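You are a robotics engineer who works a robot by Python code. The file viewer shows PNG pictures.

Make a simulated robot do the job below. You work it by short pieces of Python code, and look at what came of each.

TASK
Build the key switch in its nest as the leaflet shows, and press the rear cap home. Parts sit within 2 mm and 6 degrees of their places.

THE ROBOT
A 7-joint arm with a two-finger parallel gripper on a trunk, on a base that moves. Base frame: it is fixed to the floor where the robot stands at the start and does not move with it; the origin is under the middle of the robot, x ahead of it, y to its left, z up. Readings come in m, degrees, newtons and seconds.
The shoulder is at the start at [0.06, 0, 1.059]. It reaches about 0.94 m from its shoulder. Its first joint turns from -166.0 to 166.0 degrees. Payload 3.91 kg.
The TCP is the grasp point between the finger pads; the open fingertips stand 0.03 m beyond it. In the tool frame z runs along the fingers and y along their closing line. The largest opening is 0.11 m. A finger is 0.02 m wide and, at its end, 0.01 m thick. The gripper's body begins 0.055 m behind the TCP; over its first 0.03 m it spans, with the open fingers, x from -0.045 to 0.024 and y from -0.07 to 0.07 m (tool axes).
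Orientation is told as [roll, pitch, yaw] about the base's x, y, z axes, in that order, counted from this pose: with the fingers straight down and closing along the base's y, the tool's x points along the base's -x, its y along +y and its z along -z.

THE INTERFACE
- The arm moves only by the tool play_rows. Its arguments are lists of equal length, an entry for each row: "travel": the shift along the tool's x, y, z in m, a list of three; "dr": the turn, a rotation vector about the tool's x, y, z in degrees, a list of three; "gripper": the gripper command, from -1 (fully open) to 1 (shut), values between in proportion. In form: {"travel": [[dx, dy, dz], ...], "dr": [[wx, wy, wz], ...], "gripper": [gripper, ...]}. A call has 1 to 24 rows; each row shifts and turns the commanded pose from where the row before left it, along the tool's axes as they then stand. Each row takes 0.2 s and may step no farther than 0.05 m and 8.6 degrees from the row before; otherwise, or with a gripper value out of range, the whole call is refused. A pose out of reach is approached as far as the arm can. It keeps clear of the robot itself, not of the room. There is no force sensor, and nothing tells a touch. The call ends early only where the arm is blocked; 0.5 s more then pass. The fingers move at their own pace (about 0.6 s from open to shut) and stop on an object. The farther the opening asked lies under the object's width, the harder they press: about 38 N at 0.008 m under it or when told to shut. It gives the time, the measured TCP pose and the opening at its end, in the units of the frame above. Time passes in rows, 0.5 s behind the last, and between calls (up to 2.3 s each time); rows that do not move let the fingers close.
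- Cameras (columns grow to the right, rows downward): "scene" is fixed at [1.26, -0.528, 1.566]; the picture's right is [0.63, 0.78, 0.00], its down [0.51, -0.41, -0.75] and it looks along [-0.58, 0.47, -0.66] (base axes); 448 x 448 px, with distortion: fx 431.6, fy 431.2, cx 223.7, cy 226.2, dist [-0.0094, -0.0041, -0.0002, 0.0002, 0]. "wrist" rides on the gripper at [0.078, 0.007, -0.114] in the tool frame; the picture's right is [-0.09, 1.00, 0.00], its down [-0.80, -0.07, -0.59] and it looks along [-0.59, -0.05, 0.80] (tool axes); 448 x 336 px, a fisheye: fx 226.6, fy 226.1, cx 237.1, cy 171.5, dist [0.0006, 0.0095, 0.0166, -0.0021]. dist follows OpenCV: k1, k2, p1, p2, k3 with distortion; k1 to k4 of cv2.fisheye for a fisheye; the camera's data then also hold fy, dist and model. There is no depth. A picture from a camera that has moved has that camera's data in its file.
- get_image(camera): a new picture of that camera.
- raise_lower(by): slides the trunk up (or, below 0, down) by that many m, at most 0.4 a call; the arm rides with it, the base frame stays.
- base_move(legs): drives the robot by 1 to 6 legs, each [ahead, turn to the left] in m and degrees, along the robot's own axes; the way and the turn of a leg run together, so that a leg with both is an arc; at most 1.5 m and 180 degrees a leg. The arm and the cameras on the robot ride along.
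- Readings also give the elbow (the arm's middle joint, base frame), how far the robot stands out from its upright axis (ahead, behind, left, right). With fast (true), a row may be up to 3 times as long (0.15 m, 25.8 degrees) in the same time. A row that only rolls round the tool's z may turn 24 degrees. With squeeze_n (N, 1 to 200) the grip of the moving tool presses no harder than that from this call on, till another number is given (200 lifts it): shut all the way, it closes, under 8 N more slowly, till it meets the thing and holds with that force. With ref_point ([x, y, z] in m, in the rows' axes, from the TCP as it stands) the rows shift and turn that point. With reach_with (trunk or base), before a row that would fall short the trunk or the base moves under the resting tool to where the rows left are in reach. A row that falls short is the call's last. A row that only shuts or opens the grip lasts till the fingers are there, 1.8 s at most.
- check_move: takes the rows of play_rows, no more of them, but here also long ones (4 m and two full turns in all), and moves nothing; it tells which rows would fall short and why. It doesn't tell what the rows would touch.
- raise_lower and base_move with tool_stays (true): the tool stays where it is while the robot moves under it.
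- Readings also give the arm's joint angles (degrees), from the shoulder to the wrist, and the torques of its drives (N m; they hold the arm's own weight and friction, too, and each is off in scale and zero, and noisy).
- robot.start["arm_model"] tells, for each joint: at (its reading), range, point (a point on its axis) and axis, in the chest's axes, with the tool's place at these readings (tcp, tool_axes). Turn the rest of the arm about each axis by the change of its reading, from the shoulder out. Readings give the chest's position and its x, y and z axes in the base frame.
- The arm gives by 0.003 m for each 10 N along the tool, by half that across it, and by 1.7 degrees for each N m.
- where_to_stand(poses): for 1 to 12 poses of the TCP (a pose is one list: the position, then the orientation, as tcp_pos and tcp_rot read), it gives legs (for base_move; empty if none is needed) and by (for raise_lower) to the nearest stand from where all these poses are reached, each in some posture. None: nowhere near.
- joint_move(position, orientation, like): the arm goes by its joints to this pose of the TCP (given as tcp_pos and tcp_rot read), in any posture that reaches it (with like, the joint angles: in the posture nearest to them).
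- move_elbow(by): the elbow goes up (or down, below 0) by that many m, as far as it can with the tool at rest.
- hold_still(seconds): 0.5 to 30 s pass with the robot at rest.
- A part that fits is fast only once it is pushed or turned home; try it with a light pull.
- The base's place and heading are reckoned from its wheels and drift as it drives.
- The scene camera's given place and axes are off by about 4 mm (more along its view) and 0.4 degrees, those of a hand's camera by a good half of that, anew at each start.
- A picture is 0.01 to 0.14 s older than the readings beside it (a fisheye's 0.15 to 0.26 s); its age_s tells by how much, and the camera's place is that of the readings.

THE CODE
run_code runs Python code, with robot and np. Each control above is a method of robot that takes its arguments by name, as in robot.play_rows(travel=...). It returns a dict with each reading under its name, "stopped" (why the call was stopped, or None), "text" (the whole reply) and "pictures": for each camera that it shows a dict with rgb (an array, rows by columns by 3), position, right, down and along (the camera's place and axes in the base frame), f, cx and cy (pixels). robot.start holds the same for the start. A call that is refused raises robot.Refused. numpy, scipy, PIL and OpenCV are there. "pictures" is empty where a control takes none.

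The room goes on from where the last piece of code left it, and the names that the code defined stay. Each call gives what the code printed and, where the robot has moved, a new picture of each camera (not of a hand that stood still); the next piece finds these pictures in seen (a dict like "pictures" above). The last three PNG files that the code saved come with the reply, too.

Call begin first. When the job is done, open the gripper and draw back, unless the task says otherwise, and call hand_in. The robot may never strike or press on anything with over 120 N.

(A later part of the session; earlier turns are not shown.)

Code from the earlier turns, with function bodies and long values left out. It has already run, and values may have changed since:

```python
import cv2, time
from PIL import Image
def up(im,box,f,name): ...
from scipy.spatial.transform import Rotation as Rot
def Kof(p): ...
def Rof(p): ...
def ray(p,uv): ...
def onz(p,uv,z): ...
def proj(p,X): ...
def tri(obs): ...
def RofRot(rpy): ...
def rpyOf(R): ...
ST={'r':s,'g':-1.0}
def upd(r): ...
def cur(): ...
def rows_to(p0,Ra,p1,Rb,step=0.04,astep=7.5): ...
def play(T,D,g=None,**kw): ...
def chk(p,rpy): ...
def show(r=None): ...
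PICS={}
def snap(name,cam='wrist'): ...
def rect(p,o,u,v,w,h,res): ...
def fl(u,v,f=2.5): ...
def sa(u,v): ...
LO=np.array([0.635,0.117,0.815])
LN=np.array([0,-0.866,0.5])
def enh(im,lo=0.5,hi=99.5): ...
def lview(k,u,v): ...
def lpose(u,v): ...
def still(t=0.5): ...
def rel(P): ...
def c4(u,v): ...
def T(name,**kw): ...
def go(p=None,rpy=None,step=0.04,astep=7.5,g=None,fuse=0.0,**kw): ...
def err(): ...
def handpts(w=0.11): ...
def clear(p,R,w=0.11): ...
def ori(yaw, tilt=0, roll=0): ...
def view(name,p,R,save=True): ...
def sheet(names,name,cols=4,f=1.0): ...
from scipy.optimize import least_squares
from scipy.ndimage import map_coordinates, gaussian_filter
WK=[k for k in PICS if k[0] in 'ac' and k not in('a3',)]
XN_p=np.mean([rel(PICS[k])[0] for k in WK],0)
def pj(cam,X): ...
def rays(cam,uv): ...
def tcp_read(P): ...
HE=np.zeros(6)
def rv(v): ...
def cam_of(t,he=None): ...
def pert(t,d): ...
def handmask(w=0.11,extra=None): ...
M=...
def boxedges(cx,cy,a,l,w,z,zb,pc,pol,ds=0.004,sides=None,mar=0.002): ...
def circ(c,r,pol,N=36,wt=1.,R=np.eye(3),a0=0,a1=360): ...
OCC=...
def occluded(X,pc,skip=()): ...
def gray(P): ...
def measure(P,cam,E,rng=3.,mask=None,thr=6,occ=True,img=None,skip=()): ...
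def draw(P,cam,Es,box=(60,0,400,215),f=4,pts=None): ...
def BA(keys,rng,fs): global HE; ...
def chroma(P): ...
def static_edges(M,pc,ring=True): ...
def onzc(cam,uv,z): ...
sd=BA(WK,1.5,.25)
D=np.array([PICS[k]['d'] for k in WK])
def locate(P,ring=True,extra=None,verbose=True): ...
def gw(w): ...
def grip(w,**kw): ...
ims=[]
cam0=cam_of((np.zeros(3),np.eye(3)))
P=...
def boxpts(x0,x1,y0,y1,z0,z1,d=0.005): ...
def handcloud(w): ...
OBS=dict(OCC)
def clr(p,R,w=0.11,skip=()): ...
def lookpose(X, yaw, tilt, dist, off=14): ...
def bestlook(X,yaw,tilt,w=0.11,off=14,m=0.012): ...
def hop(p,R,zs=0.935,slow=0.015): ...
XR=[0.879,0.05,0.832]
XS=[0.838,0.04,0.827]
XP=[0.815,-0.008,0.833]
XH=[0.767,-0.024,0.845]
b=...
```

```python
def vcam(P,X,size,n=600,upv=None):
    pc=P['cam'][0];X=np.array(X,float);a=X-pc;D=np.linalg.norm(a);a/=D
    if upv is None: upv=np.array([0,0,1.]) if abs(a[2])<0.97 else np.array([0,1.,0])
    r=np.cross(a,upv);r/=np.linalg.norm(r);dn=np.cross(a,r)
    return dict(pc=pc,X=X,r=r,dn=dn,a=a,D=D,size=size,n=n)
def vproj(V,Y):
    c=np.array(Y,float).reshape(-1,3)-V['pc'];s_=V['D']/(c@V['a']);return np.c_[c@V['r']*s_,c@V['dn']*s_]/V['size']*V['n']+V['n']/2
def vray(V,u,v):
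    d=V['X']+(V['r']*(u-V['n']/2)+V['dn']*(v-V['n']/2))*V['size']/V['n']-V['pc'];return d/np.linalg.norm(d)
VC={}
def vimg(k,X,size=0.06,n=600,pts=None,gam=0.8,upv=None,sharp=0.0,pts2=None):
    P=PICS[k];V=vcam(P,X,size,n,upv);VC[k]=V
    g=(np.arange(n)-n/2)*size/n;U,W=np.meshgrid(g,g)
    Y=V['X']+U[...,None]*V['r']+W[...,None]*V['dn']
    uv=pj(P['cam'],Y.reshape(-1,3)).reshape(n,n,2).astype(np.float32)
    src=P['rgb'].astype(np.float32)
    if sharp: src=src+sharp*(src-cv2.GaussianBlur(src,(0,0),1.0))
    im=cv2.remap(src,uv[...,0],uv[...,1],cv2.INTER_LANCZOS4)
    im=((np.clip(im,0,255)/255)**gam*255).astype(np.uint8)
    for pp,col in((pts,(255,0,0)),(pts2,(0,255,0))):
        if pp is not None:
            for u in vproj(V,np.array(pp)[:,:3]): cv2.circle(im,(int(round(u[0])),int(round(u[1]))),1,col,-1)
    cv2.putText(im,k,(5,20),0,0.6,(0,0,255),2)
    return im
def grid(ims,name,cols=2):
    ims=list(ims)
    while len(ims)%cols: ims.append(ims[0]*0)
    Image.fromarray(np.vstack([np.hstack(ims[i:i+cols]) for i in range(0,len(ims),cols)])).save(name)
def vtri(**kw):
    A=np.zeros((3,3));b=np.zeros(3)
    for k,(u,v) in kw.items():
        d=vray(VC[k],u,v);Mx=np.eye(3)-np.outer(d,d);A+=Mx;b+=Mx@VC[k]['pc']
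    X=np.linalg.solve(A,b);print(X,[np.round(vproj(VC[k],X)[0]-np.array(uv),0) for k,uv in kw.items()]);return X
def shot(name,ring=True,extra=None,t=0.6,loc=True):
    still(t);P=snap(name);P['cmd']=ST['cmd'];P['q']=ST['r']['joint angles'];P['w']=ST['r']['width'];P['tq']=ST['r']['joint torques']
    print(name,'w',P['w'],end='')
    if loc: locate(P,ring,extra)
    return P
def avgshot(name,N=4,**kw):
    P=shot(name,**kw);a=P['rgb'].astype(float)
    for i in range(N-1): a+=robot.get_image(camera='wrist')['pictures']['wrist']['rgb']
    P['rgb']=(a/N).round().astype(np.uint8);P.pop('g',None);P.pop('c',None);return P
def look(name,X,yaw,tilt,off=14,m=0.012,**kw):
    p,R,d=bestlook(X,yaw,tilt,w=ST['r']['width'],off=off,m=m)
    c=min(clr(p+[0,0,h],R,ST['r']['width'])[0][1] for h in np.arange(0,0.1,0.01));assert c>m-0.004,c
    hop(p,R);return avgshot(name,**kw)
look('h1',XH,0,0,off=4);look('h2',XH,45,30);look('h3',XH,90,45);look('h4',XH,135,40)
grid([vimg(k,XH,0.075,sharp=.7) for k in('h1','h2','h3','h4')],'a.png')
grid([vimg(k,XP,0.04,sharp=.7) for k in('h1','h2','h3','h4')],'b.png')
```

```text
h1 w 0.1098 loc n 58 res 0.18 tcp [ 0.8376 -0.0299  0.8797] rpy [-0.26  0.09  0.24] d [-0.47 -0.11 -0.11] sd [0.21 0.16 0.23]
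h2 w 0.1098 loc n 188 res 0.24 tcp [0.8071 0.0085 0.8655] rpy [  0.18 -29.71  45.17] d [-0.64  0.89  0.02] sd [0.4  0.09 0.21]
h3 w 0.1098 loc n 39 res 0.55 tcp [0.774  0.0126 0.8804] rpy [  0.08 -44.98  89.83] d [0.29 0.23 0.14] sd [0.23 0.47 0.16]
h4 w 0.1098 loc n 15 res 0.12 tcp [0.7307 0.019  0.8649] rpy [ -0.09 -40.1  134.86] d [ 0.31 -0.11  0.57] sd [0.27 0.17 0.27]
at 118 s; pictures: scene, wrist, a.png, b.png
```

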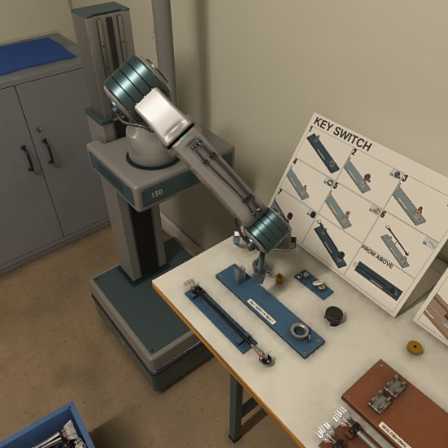

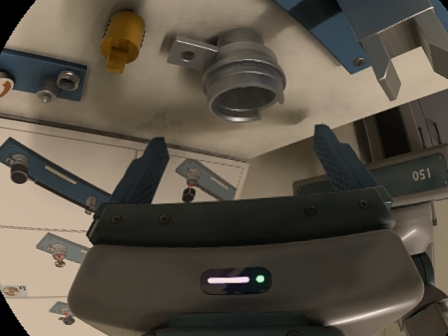

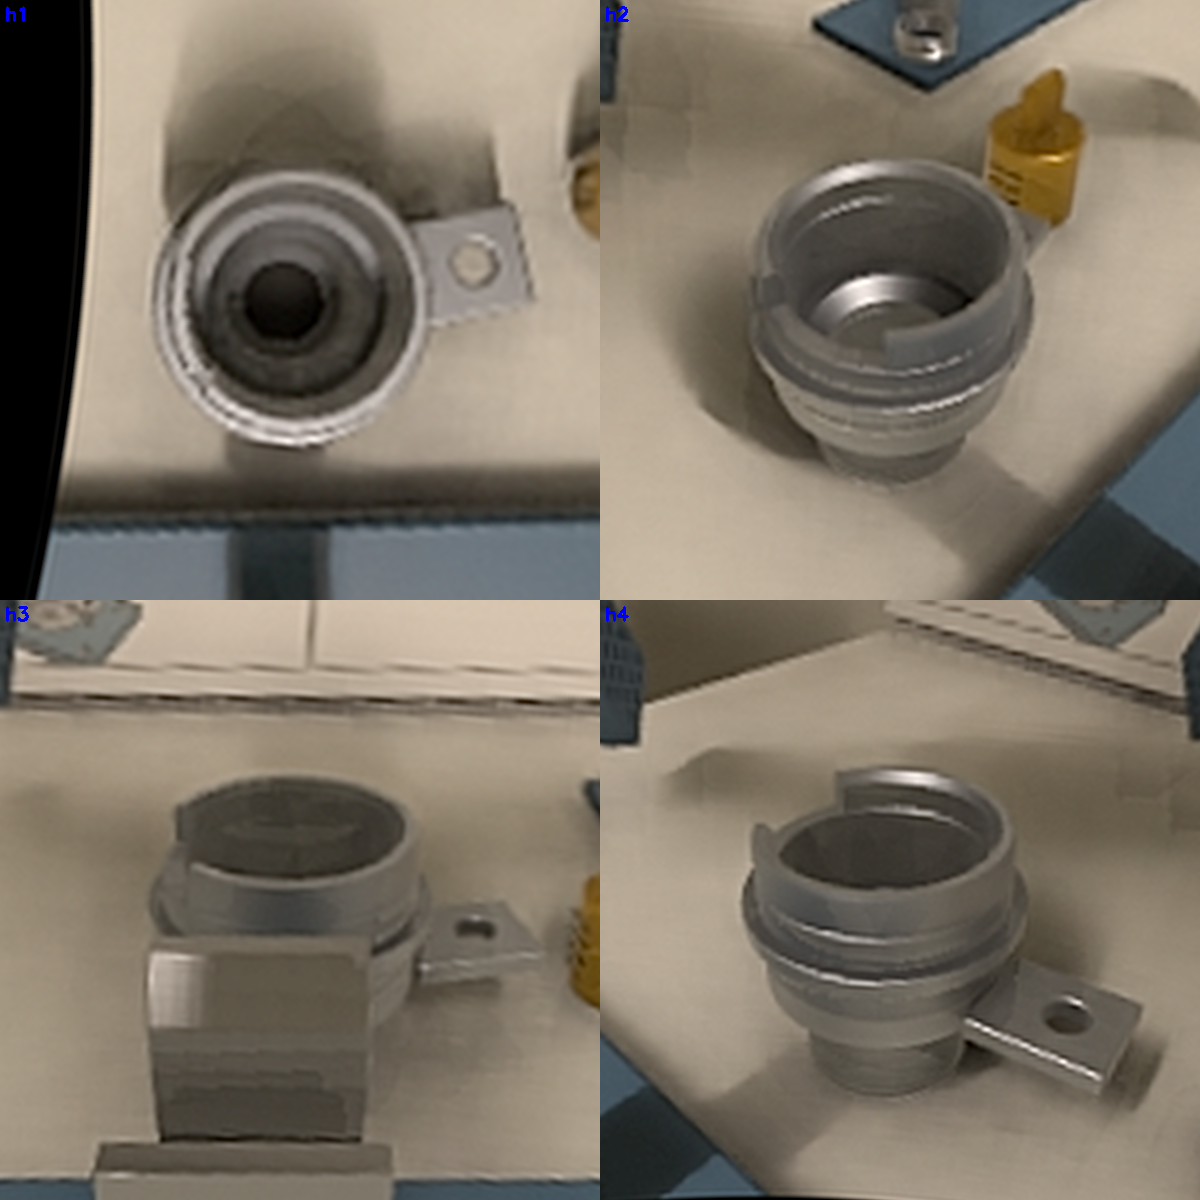

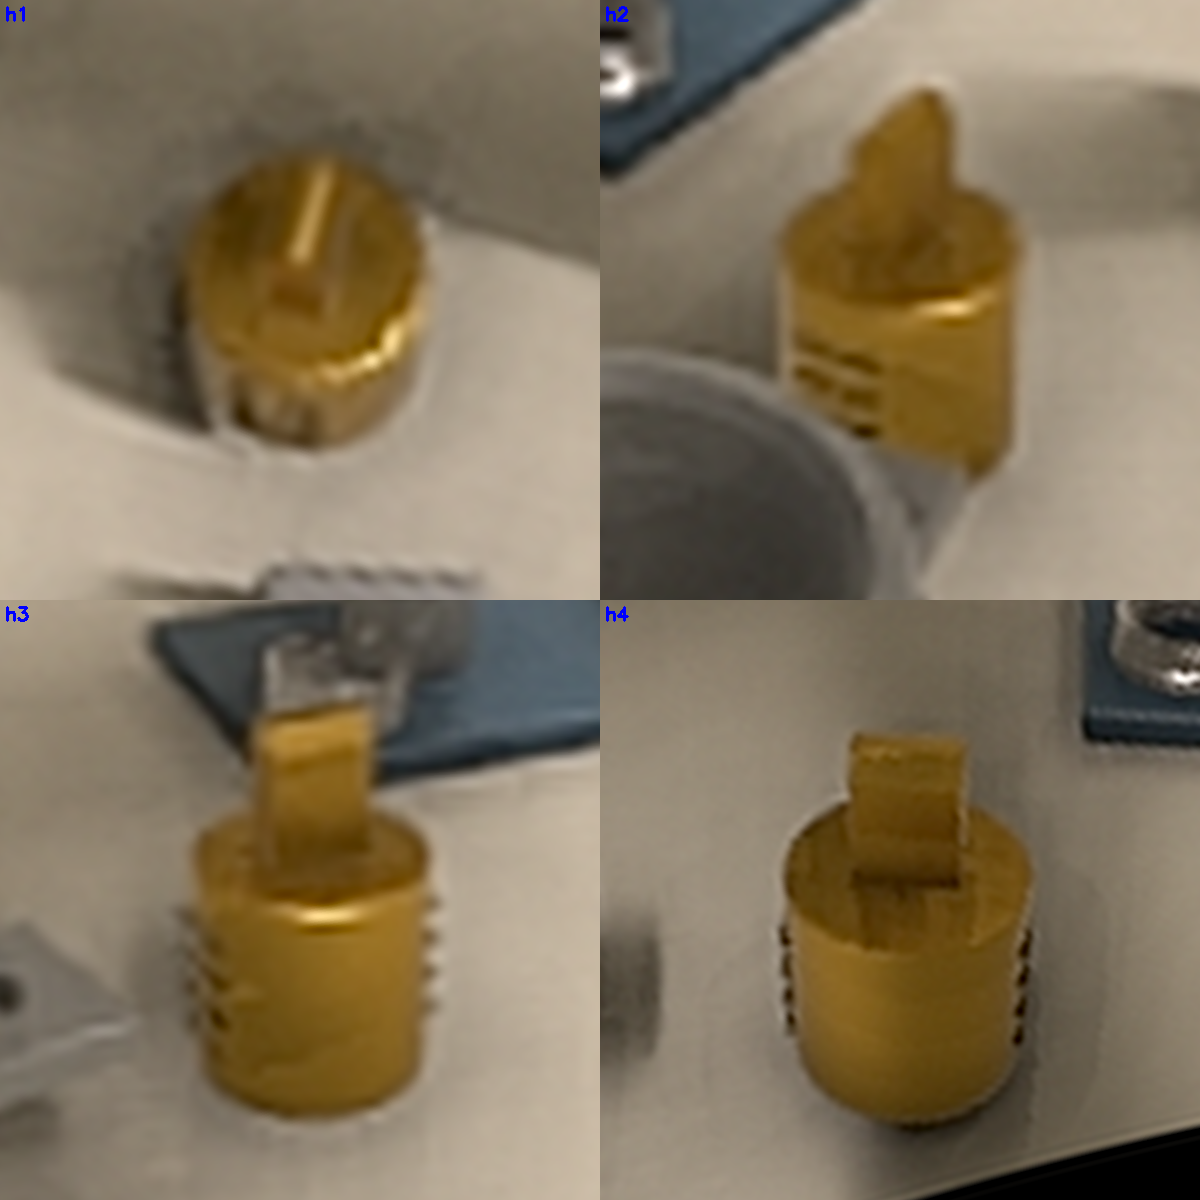

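```python
XRS=[0.862,0.047,0.83]
look('r1',XR,90,42);look('r2',XS,90,42);look('r3',XR,45,35);look('r4',XR,0,42);look('r5',XR,-45,30)
grid([vimg(k,[0.884,0.048,0.832],0.05,sharp=.7) for k in('r1','r2','r3','r4','r5','a2')],'a.png',3)
grid([vimg(k,[0.84,0.042,0.828],0.04,sharp=.7) for k in('r1','r2','r3','h2','h4','a2')],'b.png',3)
show()
```

```text
r1 w 0.1098 loc n 36 res 0.10 tcp [0.8859 0.0926 0.8636] rpy [  0.37 -41.9   90.02] d [ 0.83 -0.21 -0.3 ] sd [0.12 0.19 0.13]
r2 w 0.1098 loc n 36 res 0.59 tcp [0.8448 0.076  0.8623] rpy [  0.23 -41.79  89.95] d [ 0.34  0.14 -0.63] sd [0.13 0.34 0.15]
r3 w 0.1098 loc n 117 res 0.08 tcp [0.8949 0.0566 0.8849] rpy [  0.03 -34.76  45.15] d [ 0.35 -0.23  0.16] sd [0.18 0.13 0.13]
r4 w 0.1098 loc n 102 res 0.22 tcp [0.9161 0.0432 0.8688] rpy [  0.06 -42.22   0.03] d [-0.1  -0.52 -0.1 ] sd [0.32 0.08 0.15]
r5 w 0.1098 loc n 104 res 0.17 tcp [0.899  0.019  0.8662] rpy [ -0.36 -30.14 -44.66] d [-0.07  0.08  0.36] sd [0.13 0.15 0.15]
t 141.1 pos [0.8999, 0.0193, 0.8655] rot [-0.3, -30.0, -44.6] w 0.1098 q [-48.3, 68.1, -63.2, 93.6, 58.1, 34.6, 16.2] tq [-0.51, -20.18, -8.42, -3.95, -0.19, -0.62, 0.04]
at 141 s; pictures: scene, wrist, a.png, b.png
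```

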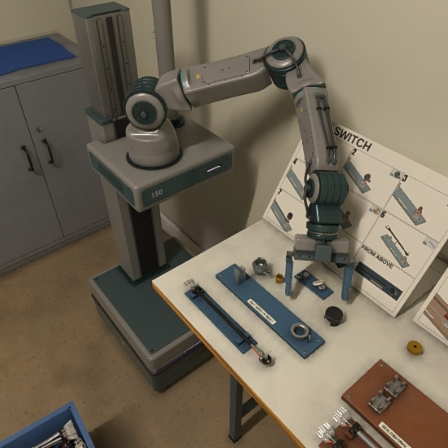

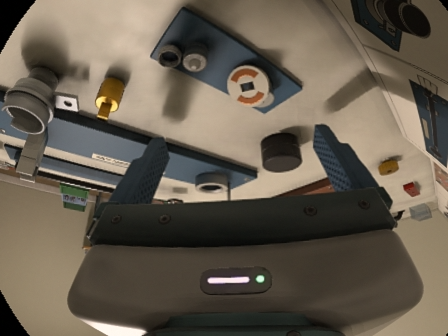

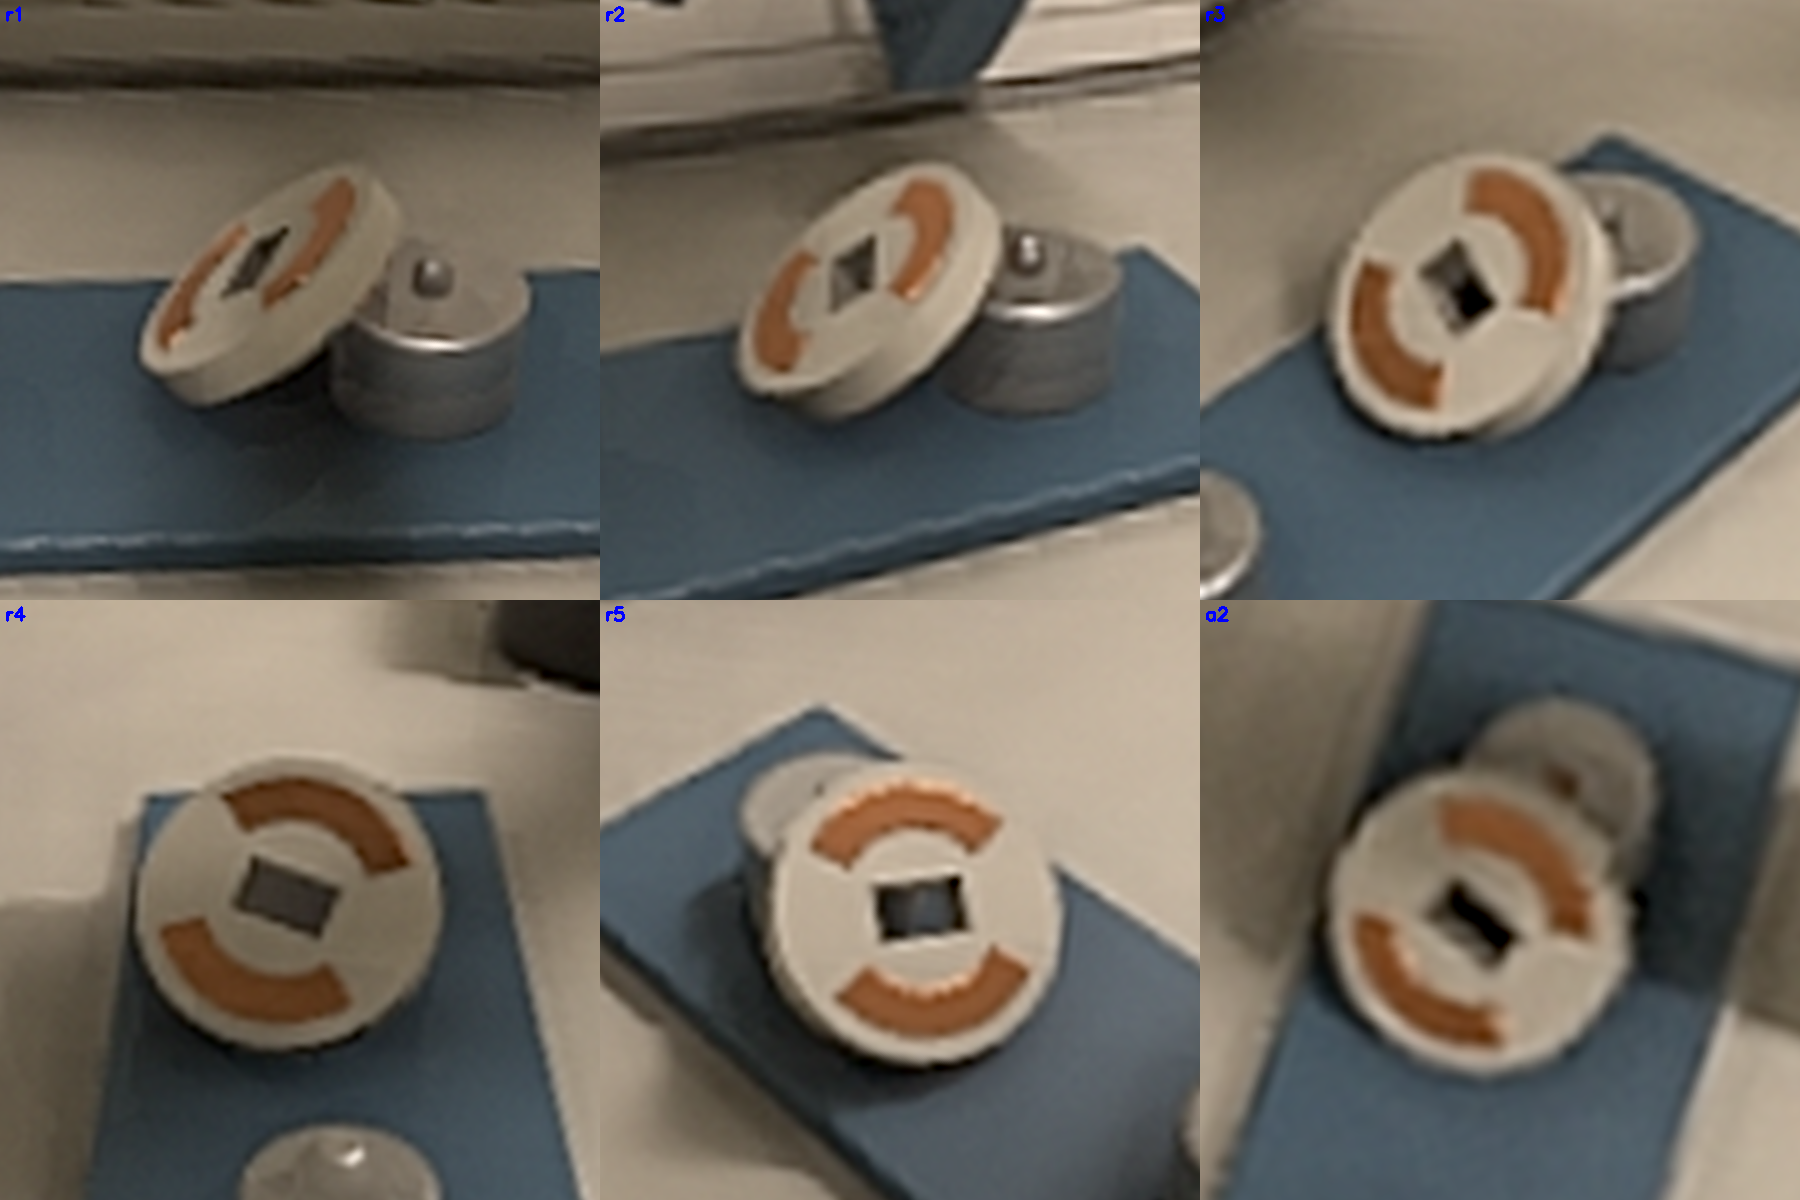

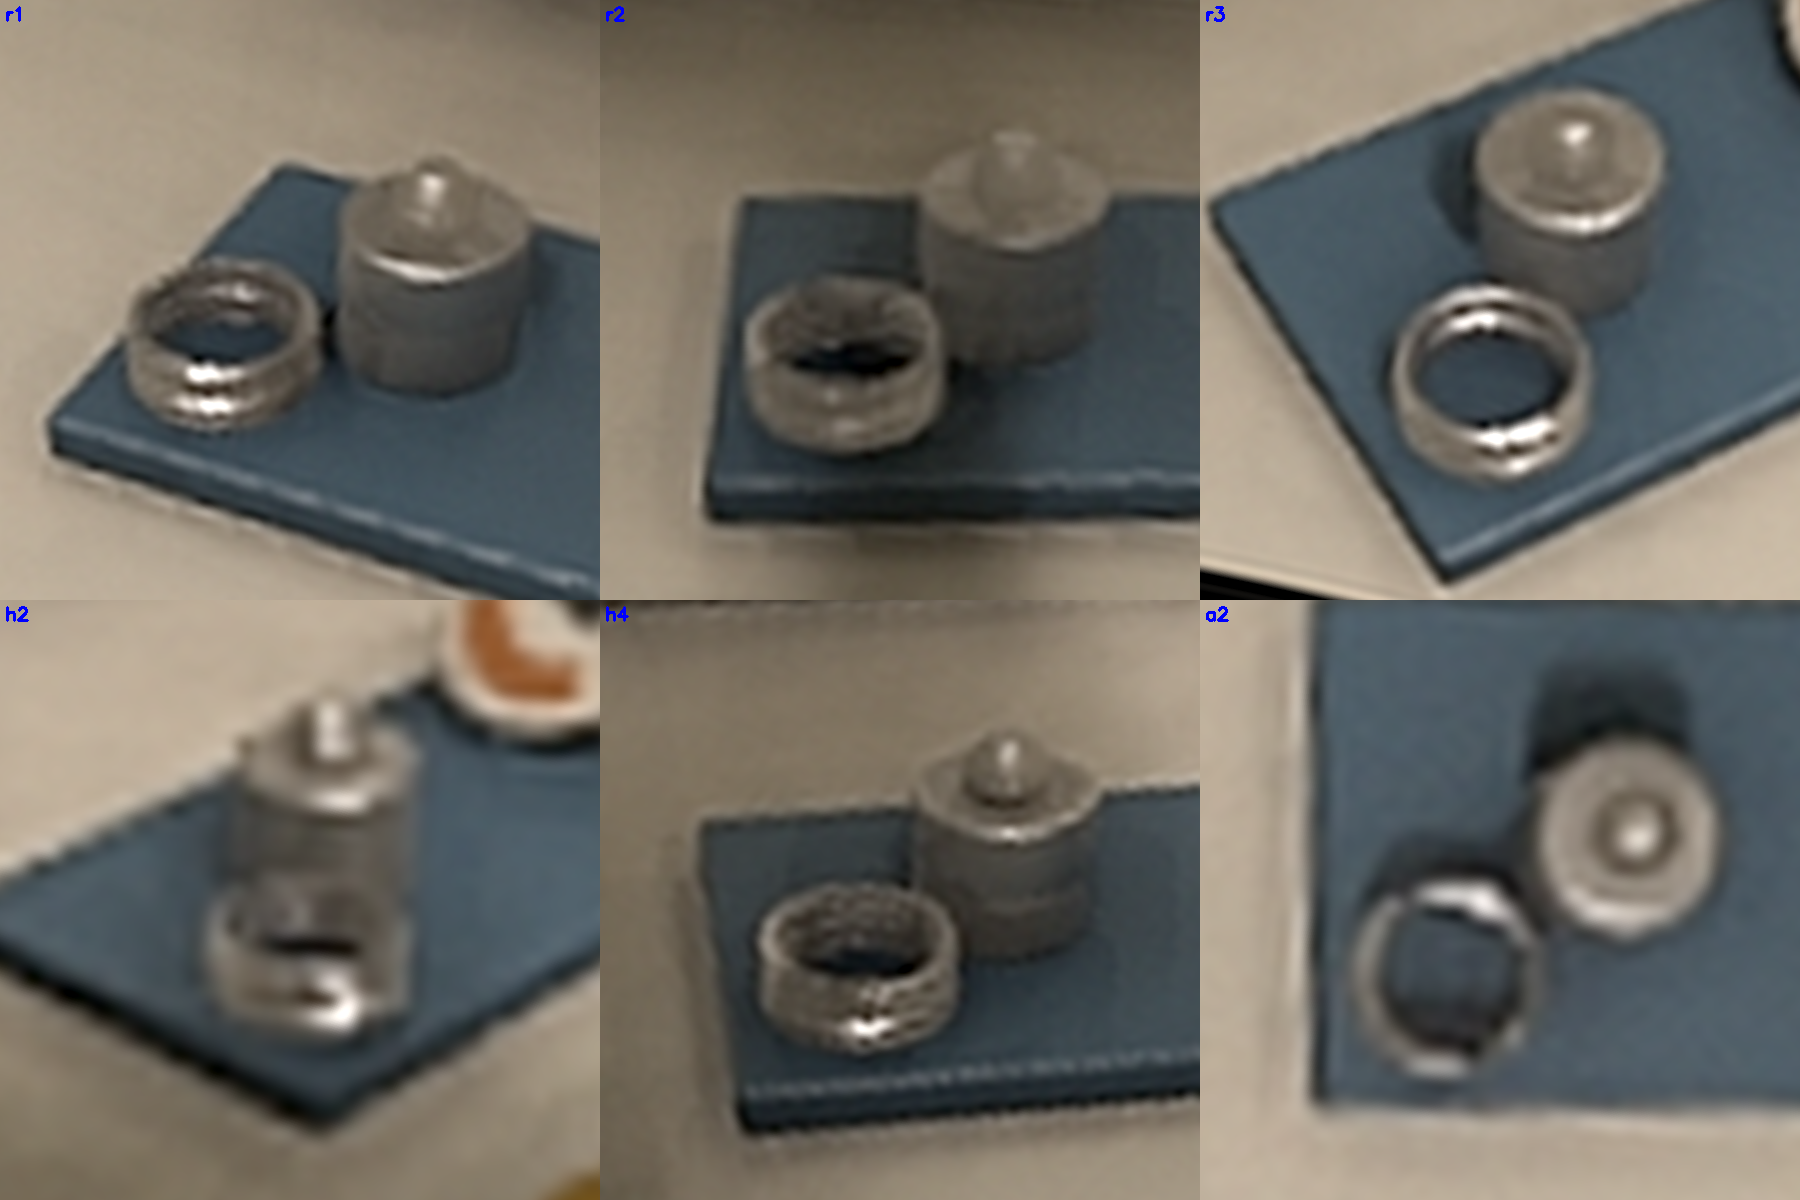

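```python
print(ST['r']['elbow'],ST['r']['stands out'])
p,R=ST['cmd'];go([p[0],p[1],0.94],R,step=0.025);go([0.93,-0.04,0.94],ori(20));print(ST['r']['elbow']);show()
XC=[0.9636,0.005,0.832];XK=[0.949,-0.174,0.843]
look('k1',XC,90,42);print(ST['r']['elbow'])
look('k2',XC,30,35);print(ST['r']['elbow'])
look('k3',XK,90,42);print(ST['r']['elbow'])
look('k4',XK,10,35);print(ST['r']['elbow'])
look('k5',XK,0,0,off=4);print(ST['r']['elbow'])
grid([vimg(k,XC,0.06,sharp=.7,gam=.6) for k in('k1','k2','r4','r5')],'a.png',2)
grid([vimg(k,[0.94,-0.174,0.843],0.07,sharp=.7) for k in('k3','k4','k5','c8')],'b.png',2)
show()
```

```text
[0.5423, 0.2467, 1.1867] [0.742, 0.25, 0.331, 0.258]
[0.6111, 0.0791, 1.2318]
t 144.5 pos [0.9294, -0.0406, 0.9408] rot [-0.2, 0.2, 19.8] w 0.1098 q [-18.0, 58.9, -44.9, 64.7, 39.5, 70.8, -44.4] tq [-0.58, -23.46, -5.31, -6.02, 0.01, -0.11, -0.03]
k1 w 0.1098 loc n 52 res 0.23 tcp [0.9685 0.0279 0.8761] rpy [  0.01 -41.75  89.97] d [ 1.02  0.68 -0.64] sd [0.16 0.18 0.21]
[0.6471, -0.036, 1.151]
k2 w 0.1098 loc n 83 res 0.08 tcp [0.9983 0.0186 0.8675] rpy [  0.05 -34.96  30.05] d [ 0.22 -0.63  0.38] sd [0.13 0.08 0.2 ]
[0.618, 0.0376, 1.2356]
k3 w 0.1098 loc n 194 res 0.30 tcp [ 0.9549 -0.1281  0.8717] rpy [ -0.02 -41.97  90.16] d [-0.14  0.24  0.38] sd [0.13 0.29 0.12]
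[0.6365, -0.1283, 1.0836]
k4 w 0.1098 loc n 101 res 0.14 tcp [ 0.9893 -0.1733  0.8757] rpy [ -0.23 -35.25  10.42] d [-0.31 -0.02 -0.02] sd [0.15 0.18 0.19]
[0.6211, -0.0356, 1.2285]
k5 w 0.1098 loc n 92 res 0.14 tcp [ 1.0165 -0.1776  0.8791] rpy [ 0.32 -7.54  2.25] d [-0.05  0.14  0.  ] sd [0.14 0.18 0.26]
[0.652, -0.0841, 1.081]
t 170.4 pos [1.0167, -0.1776, 0.8787] rot [0.3, -7.5, 2.2] w 0.1098 q [8.8, 82.8, -45.0, 16.0, 47.9, 78.9, -22.8] tq [-0.49, -27.37, -1.42, -6.0, 0.0, -0.16, -0.07]
at 170 s; pictures: scene, wrist, a.png, b.png
```

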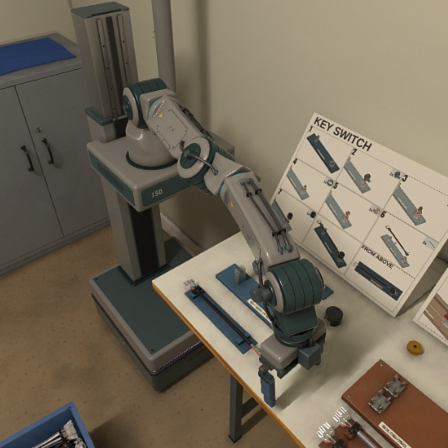

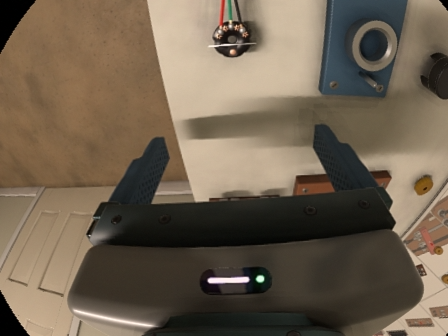

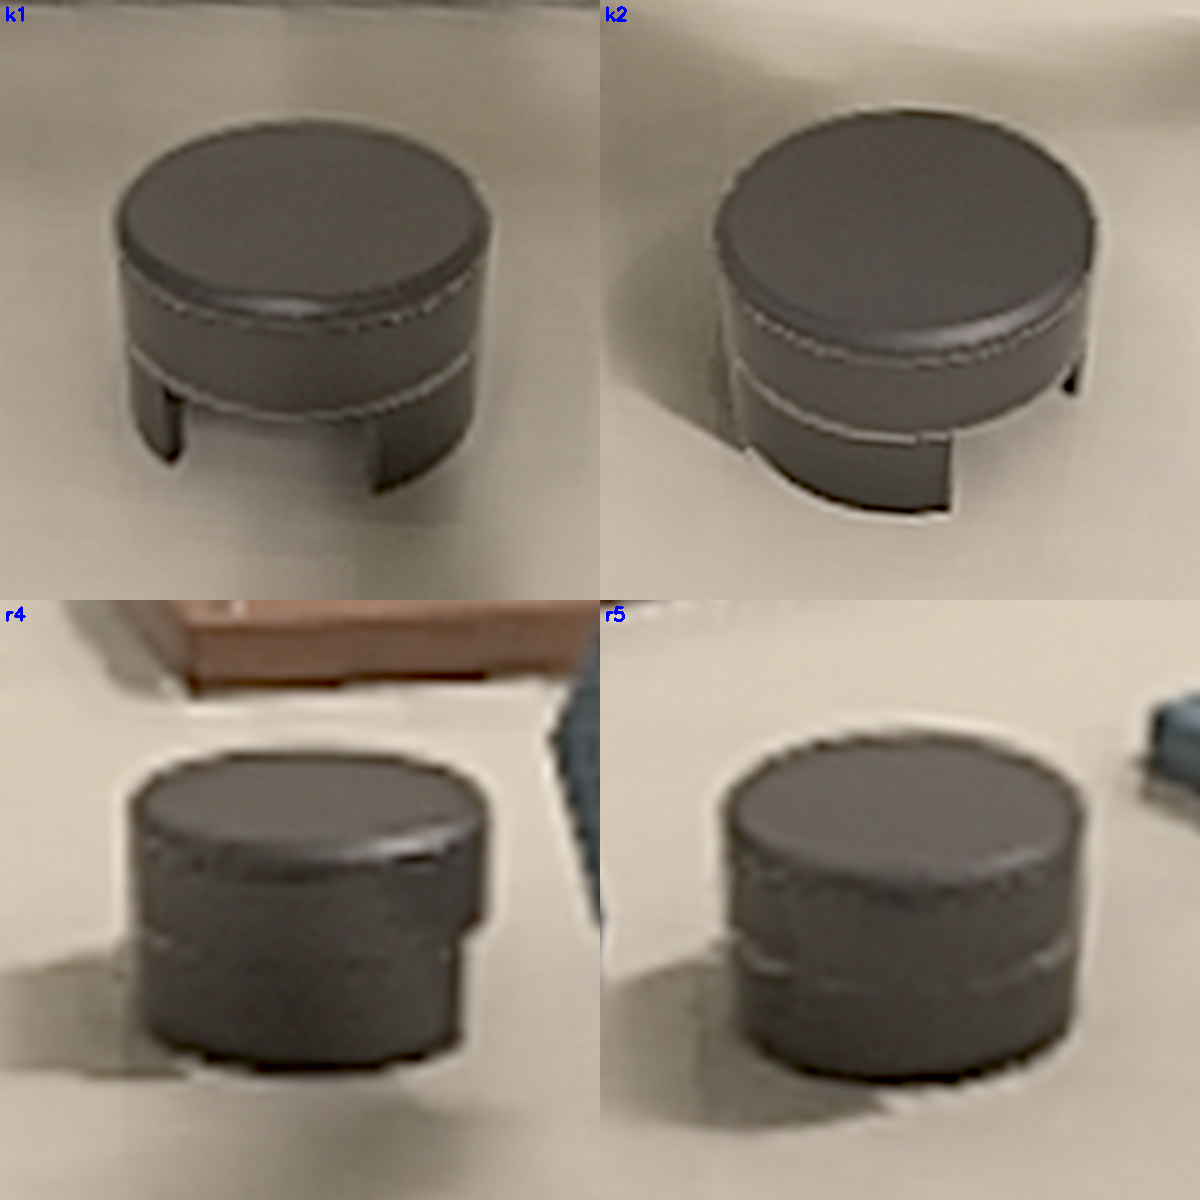

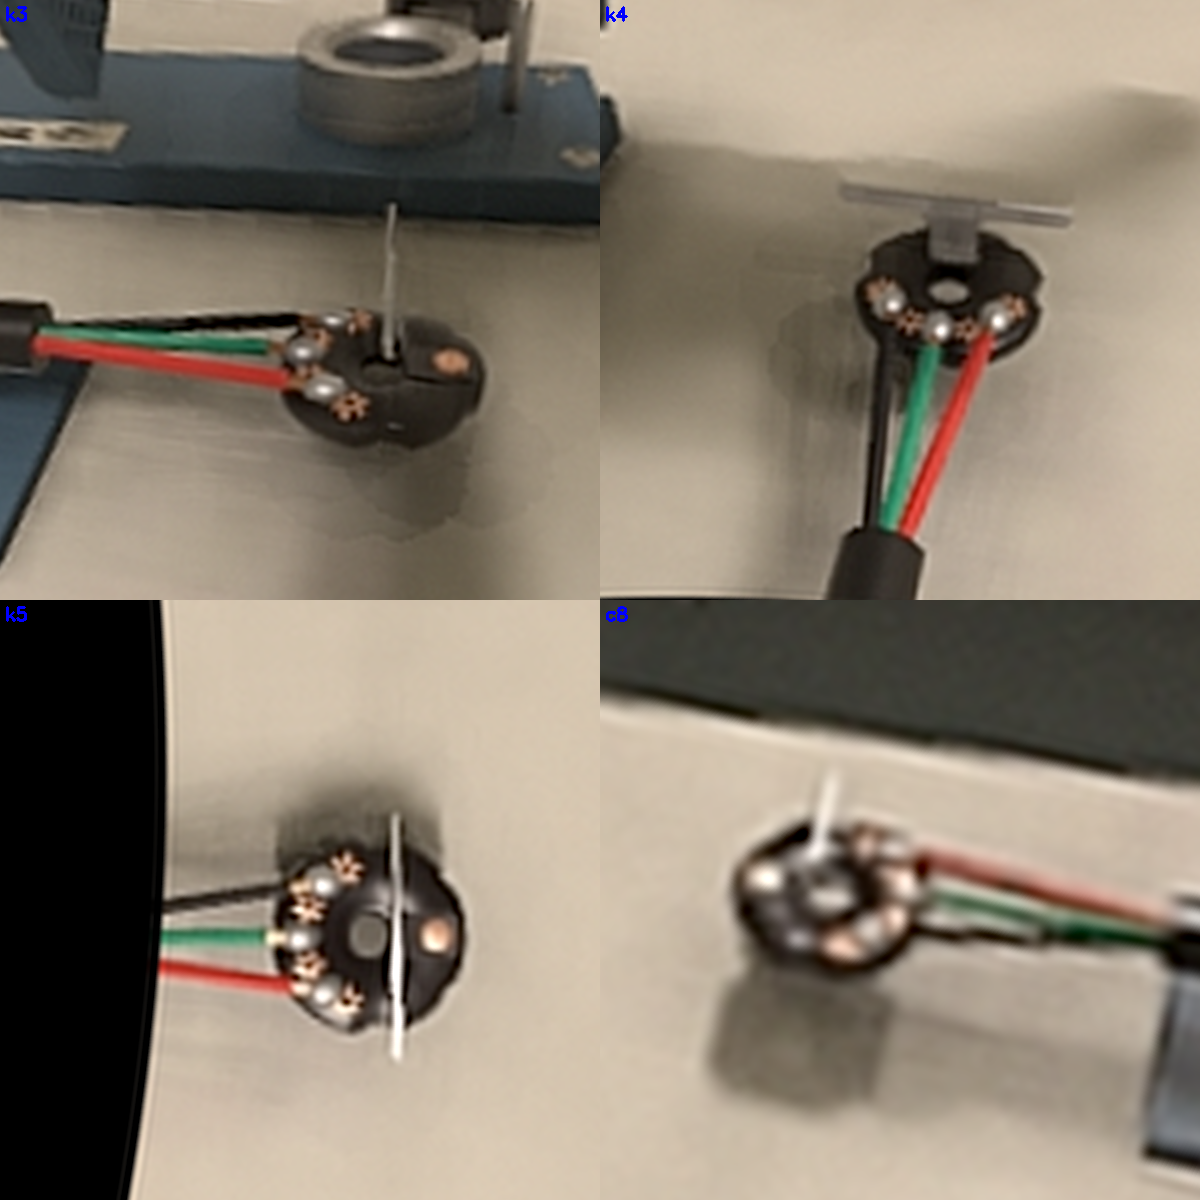

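```python
print(ST['r']['text'])
ST['cmd']=PICS['k5']['t']
_go=go
def go(p=None,rpy=None,**kw):
    r=_go(p,rpy,**kw);e=err()
    if np.abs(e[0]).max()>4.5 or np.abs(e[1]).max()>1.5: print('!! off',e[0].round(1),e[1].round(1),r['text'][:200])
    return r
go([0.98,-0.17,0.93]);print(err());go([0.88,-0.08,0.94],ori(0));still();print(err());show()
r=upd(robot.move_elbow(by=0.1));print(r['elbow']);show();print(err())
```

```text
time: 170.4
tcp_pos: [1.0167, -0.1776, 0.8787]
tcp_rot: [0.3, -7.5, 2.2]
width: 0.1098
joint angles: [8.8, 82.8, -45.0, 16.0, 47.9, 78.9, -22.8]
joint torques: [-0.49, -27.37, -1.42, -6.0, 0.0, -0.16, -0.07]
elbow: [0.652, -0.0841, 1.081]
trunk travel left (down, up): [-0.504, 0.106]
robot x, y, heading: [0.22, 0.0031, -0.3]
stands out: [0.835, 0.25, 0.258, 0.258]
chest position: [0.2196, 0.0013, 1.0601]
chest axes: [[1.0, -0.0009, -0.0001], [0.0009, 1.0, 0.0], [0.0001, 0.0, 1.0]]
(array([-0.8,  0.2,  1.8]), array([-0.0253,  0.0384, -0.0538]))
(array([-1.2,  2.8,  0.9]), array([-0.0003, -0.4   , -0.1   ]))
t 173.1 pos [0.8788, -0.0772, 0.9409] rot [0.0, -0.4, -0.1] w 0.1098 q [-20.4, 53.5, -48.8, 79.5, 41.8, 65.2, -34.0] tq [-0.13, -20.83, -5.06, -6.18, -0.06, 0.03, -0.01]
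[0.5781, 0.0227, 1.2976]
t 174.2 pos [0.8795, -0.0785, 0.9409] rot [0.0, -0.4, -0.1] w 0.1098 q [-7.3, 46.1, -24.3, 79.4, 20.3, 58.4, -20.9] tq [-1.15, -21.07, -2.43, -7.05, -0.01, 0.06, -0.05]
(array([-0.5,  1.5,  0.9]), array([-0.0003, -0.4   , -0.1   ]))
at 174 s; pictures: scene, wrist
```

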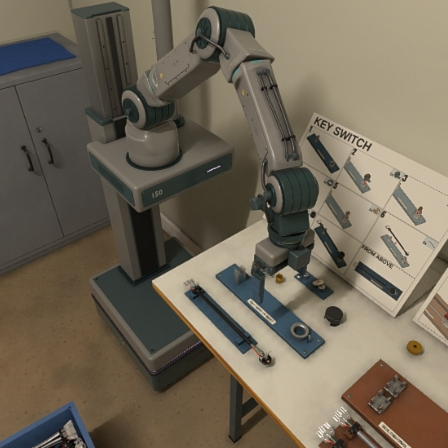

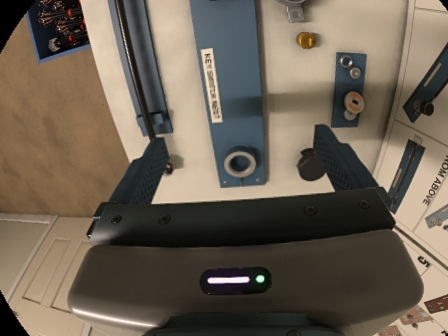

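```python
WK2=WK+['h1','h2','h3','h4','r1','r2','r3','r4','r5','k1','k2','k3','k4','k5']
BA(WK2,2.5,.5);sd=BA(WK2,1.5,.25)
print({k:round(float(v),5) for k,v in M.items()},sd*1000)
for k in WK2[-14:]: print(k,(PICS[k]['d'][:3]*1000).round(2),np.degrees(PICS[k]['d'][3:]).round(2))
grid([vimg(k,XH,0.07,n=700,sharp=.7) for k in('h1','h2','h4','r5')],'a.png')
```

```text
med res [0.07 0.18 0.14 0.17 0.14 0.09 0.15 0.14 0.11 0.11 0.1  0.08 0.08 0.12 0.12 0.09 0.15 0.11 0.11 0.13 0.11 0.09 0.12 0.12 0.15 0.91 0.1  0.12 0.12 0.23 0.14
 0.21 0.09 0.2  0.15 0.15]
HE [ 1.861  -1.1353 -1.8304] [ 0.0428 -0.2409  0.0792]
med res [0.08 0.17 0.12 0.14 0.13 0.1  0.16 0.11 0.11 0.12 0.09 0.07 0.08 0.11 0.09 0.08 0.14 0.1  0.1  0.12 0.1  0.17 0.17 0.2  0.13 0.39 0.08 0.08 0.09 0.21 0.12
 0.12 0.08 0.22 0.1  0.12]
HE [ 1.7999 -1.1525 -1.539 ] [ 0.0423 -0.2187  0.0605]
{'zt': 0.82073, 'px': 0.85319, 'py': -0.08363, 'pa': 0.00654, 'pl': 0.13918, 'pw': 0.02989, 'pz': 0.82999, 'lx': 0.8584, 'ly': -0.10399, 'll': 0.04008, 'lw': 0.00562, 'rx': 0.94806, 'ry': -0.08331, 'rz': 0.84316, 'ro': 0.01804, 'ri': 0.0135, 'tx': 0.87236, 'ty': 0.04611, 'ta': 0.00525, 'tl': 0.04481, 'tw': 0.01789, 'tz': 0.82351, 'ey': -0.23337, 'ea': 0.00512, 'bx': 1.15055, 'bl': 0.06223, 'by': -0.05694, 'bw': 0.06281, 'ba': 0.00276, 'bz': 0.83323} [ 0.3744  0.148   0.1361  0.9822  0.1812  0.0463  0.3723  0.1429  0.1464  0.0637  0.0195  0.1577  0.1586  0.3647  0.0288 10.      0.1466  0.1704  1.4671
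  0.0744  0.0567  0.3771  0.3051  1.4859  7.0584  7.0565  6.9245  6.9202  2.2765  0.5214  0.1959  0.1586  0.3483  0.5272  0.6048  0.9437]
h1 [-0.45 -0.17 -0.09] [ 0.01  0.04 -0.01]
h2 [-0.64  0.68 -0.31] [-0.06  0.03  0.04]
h3 [0.21 1.31 0.33] [-0.06 -0.01  0.05]
h4 [ 0.26 -0.56  0.46] [ 0.02 -0.05  0.01]
r1 [ 0.42 -0.63  0.08] [-0.02 -0.    0.01]
r2 [ 0.07  0.24 -0.35] [-0.01 -0.    0.01]
r3 [ 0.04 -0.17  0.2 ] [-0.05  0.02  0.  ]
r4 [-0.15 -0.47 -0.3 ] [ 0.01 -0.12 -0.  ]
r5 [-0.17  0.07  0.47] [ 0.   -0.07  0.  ]
k1 [ 0.73  0.45 -0.55] [-0.07 -0.07 -0.01]
k2 [ 0.13 -0.48  0.15] [-0.04  0.01 -0.  ]
k3 [-0.09  0.18  0.28] [ 0.11 -0.03  0.05]
k4 [-0.18  0.12 -0.09] [ 0.05 -0.03  0.03]
k5 [ 0.24  0.28 -0.06] [ 0.07  0.02 -0.01]
at 174 s; pictures: a.png
```

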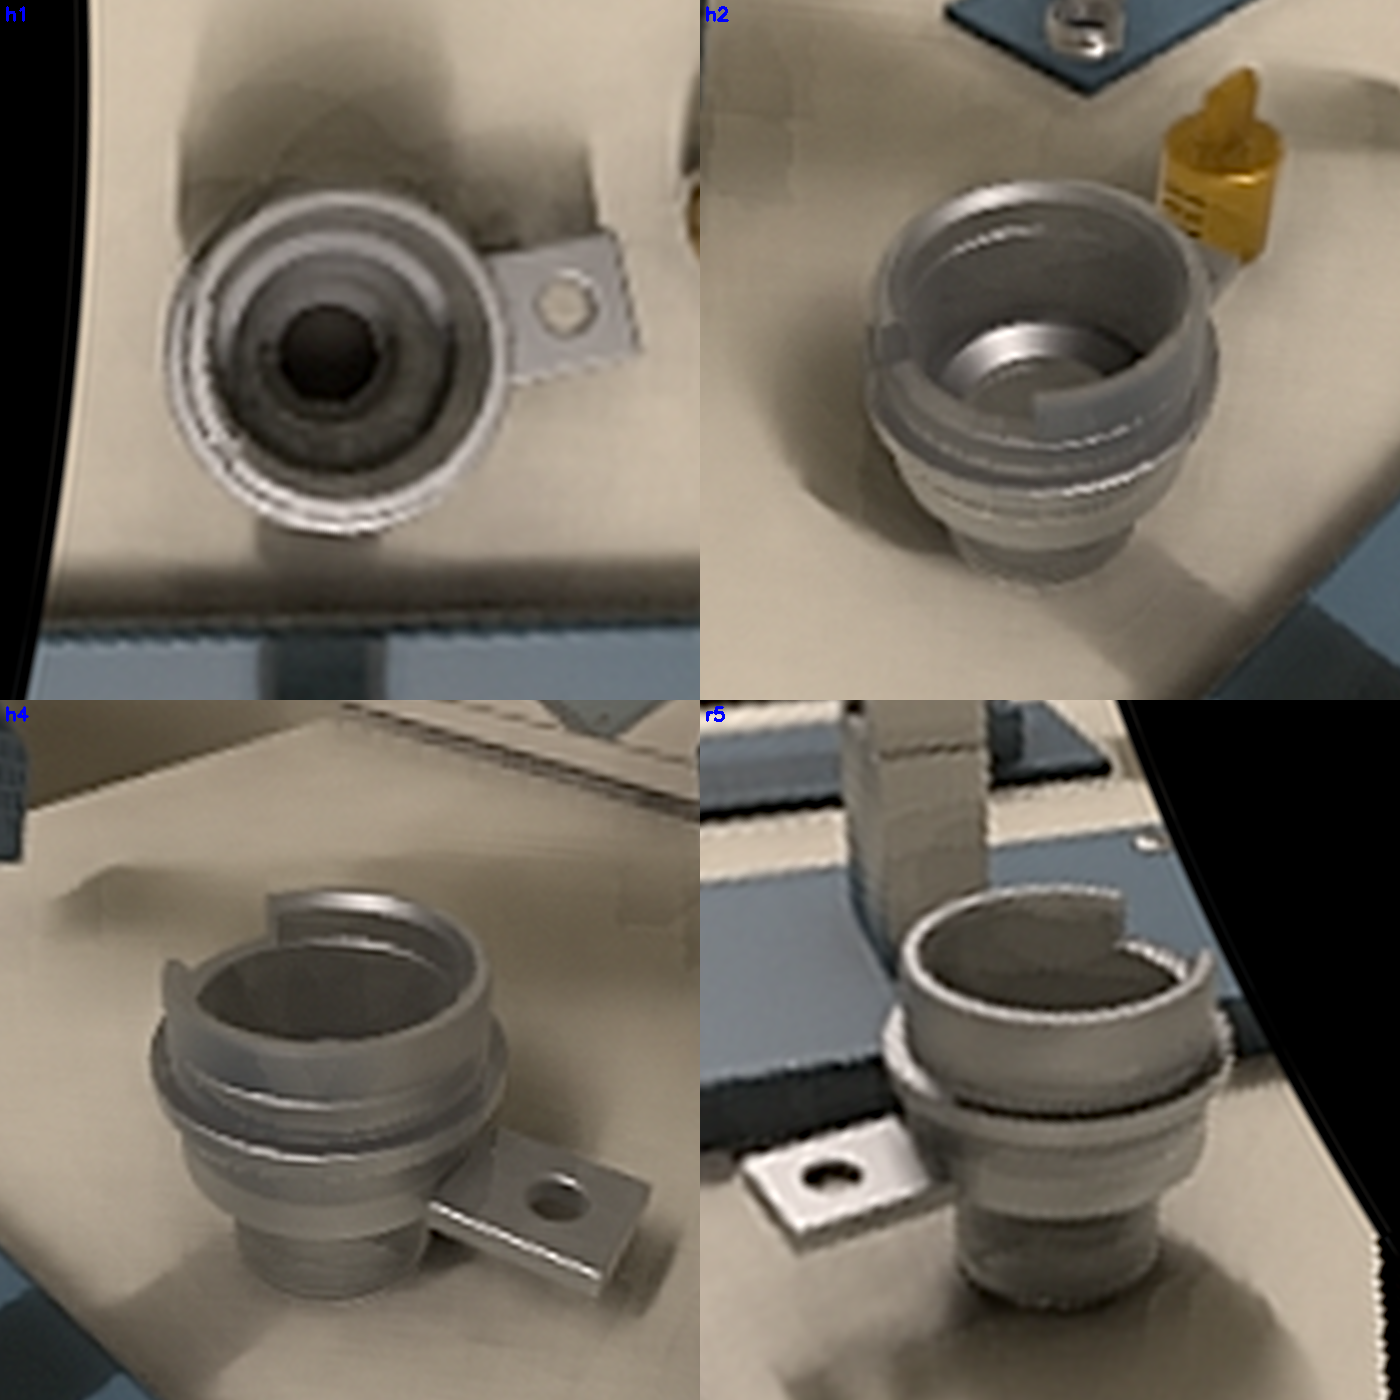

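```python
eh=vtri(h1=(566,305),h4=(557,495),r5=(133,476))
e1=vtri(h1=(612,231),h4=(651,488),r5=(98,537))
e2=vtri(h1=(640,350),h4=(600,572),r5=(42,462))
n1=vtri(h2=(181,327),h4=(269,197),r5=(512,252))
n2=vtri(h2=(337,397),h4=(170,260),r5=(423,195))
ct=vtri(h1=(346,350),h2=(342,300),h4=(325,276),r5=(357,253))
def fit(keys,par,fn,free=None,rngs=(2.5,1.5,1.2),thr=6,img=None,prior=0.003,verbose=True,fs=0.3):
    par=dict(par);free=list(par) if free is None else free;x00=np.array([par[k] for k in free],float)
    for rng in rngs:
        obs=[]
        for k in keys:
            P=PICS[k];cam=P['cam'];E=fn(par,cam[0],P)
            ok,m,n=measure(P,cam,E,rng,P.get('mask',handmask(P.get('w',.11))),thr=thr,occ=False,img=None if img is None else img(P));obs.append((P,ok,m[ok],n[ok],E[ok,10]))
        def raw(x):
            q=dict(par);q.update(zip(free,x))
            return [((pj(P['cam'],fn(q,P['cam'][0],P)[ok,:3])-m)*n).sum(1) for P,ok,m,n,w in obs]
        W=np.concatenate([o[4] for o in obs]);pr=np.array([0.3 if k[0]=='a' else prior for k in free])
        def f(x):
            r=np.concatenate(raw(x))/(fs*rng/1.2);return np.r_[np.sign(r)*np.sqrt(np.log1p(r*r))*W,(x-x00)/pr]
        o=least_squares(f,[par[k] for k in free],x_scale=pr,method='lm');par.update(zip(free,o.x))
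    if verbose:
        sd=np.sqrt(np.diag(np.linalg.pinv(o.jac.T@o.jac)))
        print(' '.join('%s=%.2f(%.2f)'%((k,np.degrees(par[k]),np.degrees(s_)) if k[0]=='a' else (k,par[k]*1e3,s_*1e3)) for k,s_ in zip(free,sd)),'| n',[len(r) for r in raw(o.x)],'res',[round(float(np.median(np.abs(r))),2) if len(r) else None for r in raw(o.x)])
    return par
def side(E,pc,far=True,th=0.0):
    d=pc-E[:,:3];d/=np.linalg.norm(d,axis=1,keepdims=True);s_=(d*E[:,6:9]).sum(1);E=E.copy();E[:,10]*=(s_<th) if far else (s_>-th);return E
def seg(a,b,n,pol=0,N=8,wt=1.):
    a=np.array(a,float);b=np.array(b,float);t=(b-a)/np.linalg.norm(b-a)
    return np.c_[a+np.linspace(.12,.88,N)[:,None]*(b-a),np.tile(t,(N,1)),np.tile(n,(N,1)),np.full(N,pol),np.full(N,wt)]
def Rz(a): return rv([0,0,a])
def cylsil(c,r,z0,z1,pc,pol=0,N=6,R=np.eye(3)):
    c=np.array(c,float);d=R.T@(pc-c);D=np.hypot(d[0],d[1]);b=np.arctan2(d[1],d[0]);out=[]
    for s_ in(-1,1):
        a=b+s_*np.arccos(min(r/D,1));n=R@np.array([np.cos(a),np.sin(a),0]);out.append(seg(c+r*n+R[:,2]*z0,c+r*n+R[:,2]*z1,n,pol,N,1. if D>4*r else 0.))
    return np.vstack(out)
def hous_fn(q,pc,P=None):
    R=Rz(q['a']);c=np.array([q['x'],q['y'],q['z0']]);Z=np.array([0,0,1.]);ex,ey=R[:,0],R[:,1]
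    E=[side(circ(c+Z*q['H'],q['ro'],0,40,R=R,a0=-135,a1=135),pc,True,0.0)]
    F=side(circ(c+Z*q['hf'],q['rf'],0,48,R=R),pc,False,0.25);E.append(F)
    E.append(circ(c+Z*q['he']+ex*q['de'],q['rh'],0,14,R=R))
    o=c+Z*q['he'];E+=[seg(o+ex*.019+s_*ey*q['we'],o+ex*q['le']+s_*ey*q['we'],s_*ey) for s_ in(-1,1)]+[seg(o+ex*q['le']-ey*q['we'],o+ex*q['le']+ey*q['we'],ex)]
    E.append(cylsil(c,q['ro'],q['hf']+.003,q['H']-.004,pc))
    return np.vstack(E)
a=np.arctan2(*(eh-ct)[[1,0]]);print(np.degrees(a))
HP=dict(x=ct[0],y=ct[1],z0=0.8207,a=a,H=ct[2]-.8207,ro=0.0155,hf=0.025,rf=0.0175,he=eh[2]-.8207,de=0.024,rh=0.003,we=0.0065,le=0.031)
HP=fit(['h1','h2','h4','r5','a4','a5','a6','c11','c16'],HP,hous_fn,[k for k in HP if k!='z0'])
grid([vimg(k,XH,0.07,n=700,sharp=.7,pts=(lambda E:E[E[:,10]>0])(hous_fn(HP,PICS[k]['cam'][0]))) for k in('h1','h2','h4','r5')],'a.png')
```

```text
[ 0.7902 -0.0196  0.8375] [array([-1.,  4.]), array([ 5., -1.]), array([2., 1.])]
[ 0.7954 -0.0117  0.8367] [array([-1.,  4.]), array([ 2., -3.]), array([0., 3.])]
[ 0.7982 -0.0246  0.8374] [array([-2.,  6.]), array([ 7., -3.]), array([2., 3.])]
[ 0.7514 -0.0195  0.8555] [array([8., 6.]), array([ 4., -5.]), array([5., 0.])]
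[ 0.7551 -0.0351  0.8557] [array([5., 8.]), array([ 7., -4.]), array([ 1., -1.])]
[ 0.7656 -0.025   0.8542] [array([-5., 11.]), array([ 5., -4.]), array([ 7., -6.]), array([4., 8.])]
12.318774626833102
x=765.86(0.03) y=-25.06(0.02) a=12.00(0.09) H=31.58(0.07) ro=16.29(0.03) hf=25.36(0.04) rf=17.03(0.03) he=16.97(0.04) de=25.21(0.06) rh=2.84(0.04) we=6.95(0.04) le=32.20(0.05) | n [109, 57, 62, 66, 86, 67, 66, 79, 62] res [0.28, 0.26, 0.3, 0.16, 0.4, 0.32, 0.62, 0.35, 0.4]
at 174 s; pictures: a.png
```

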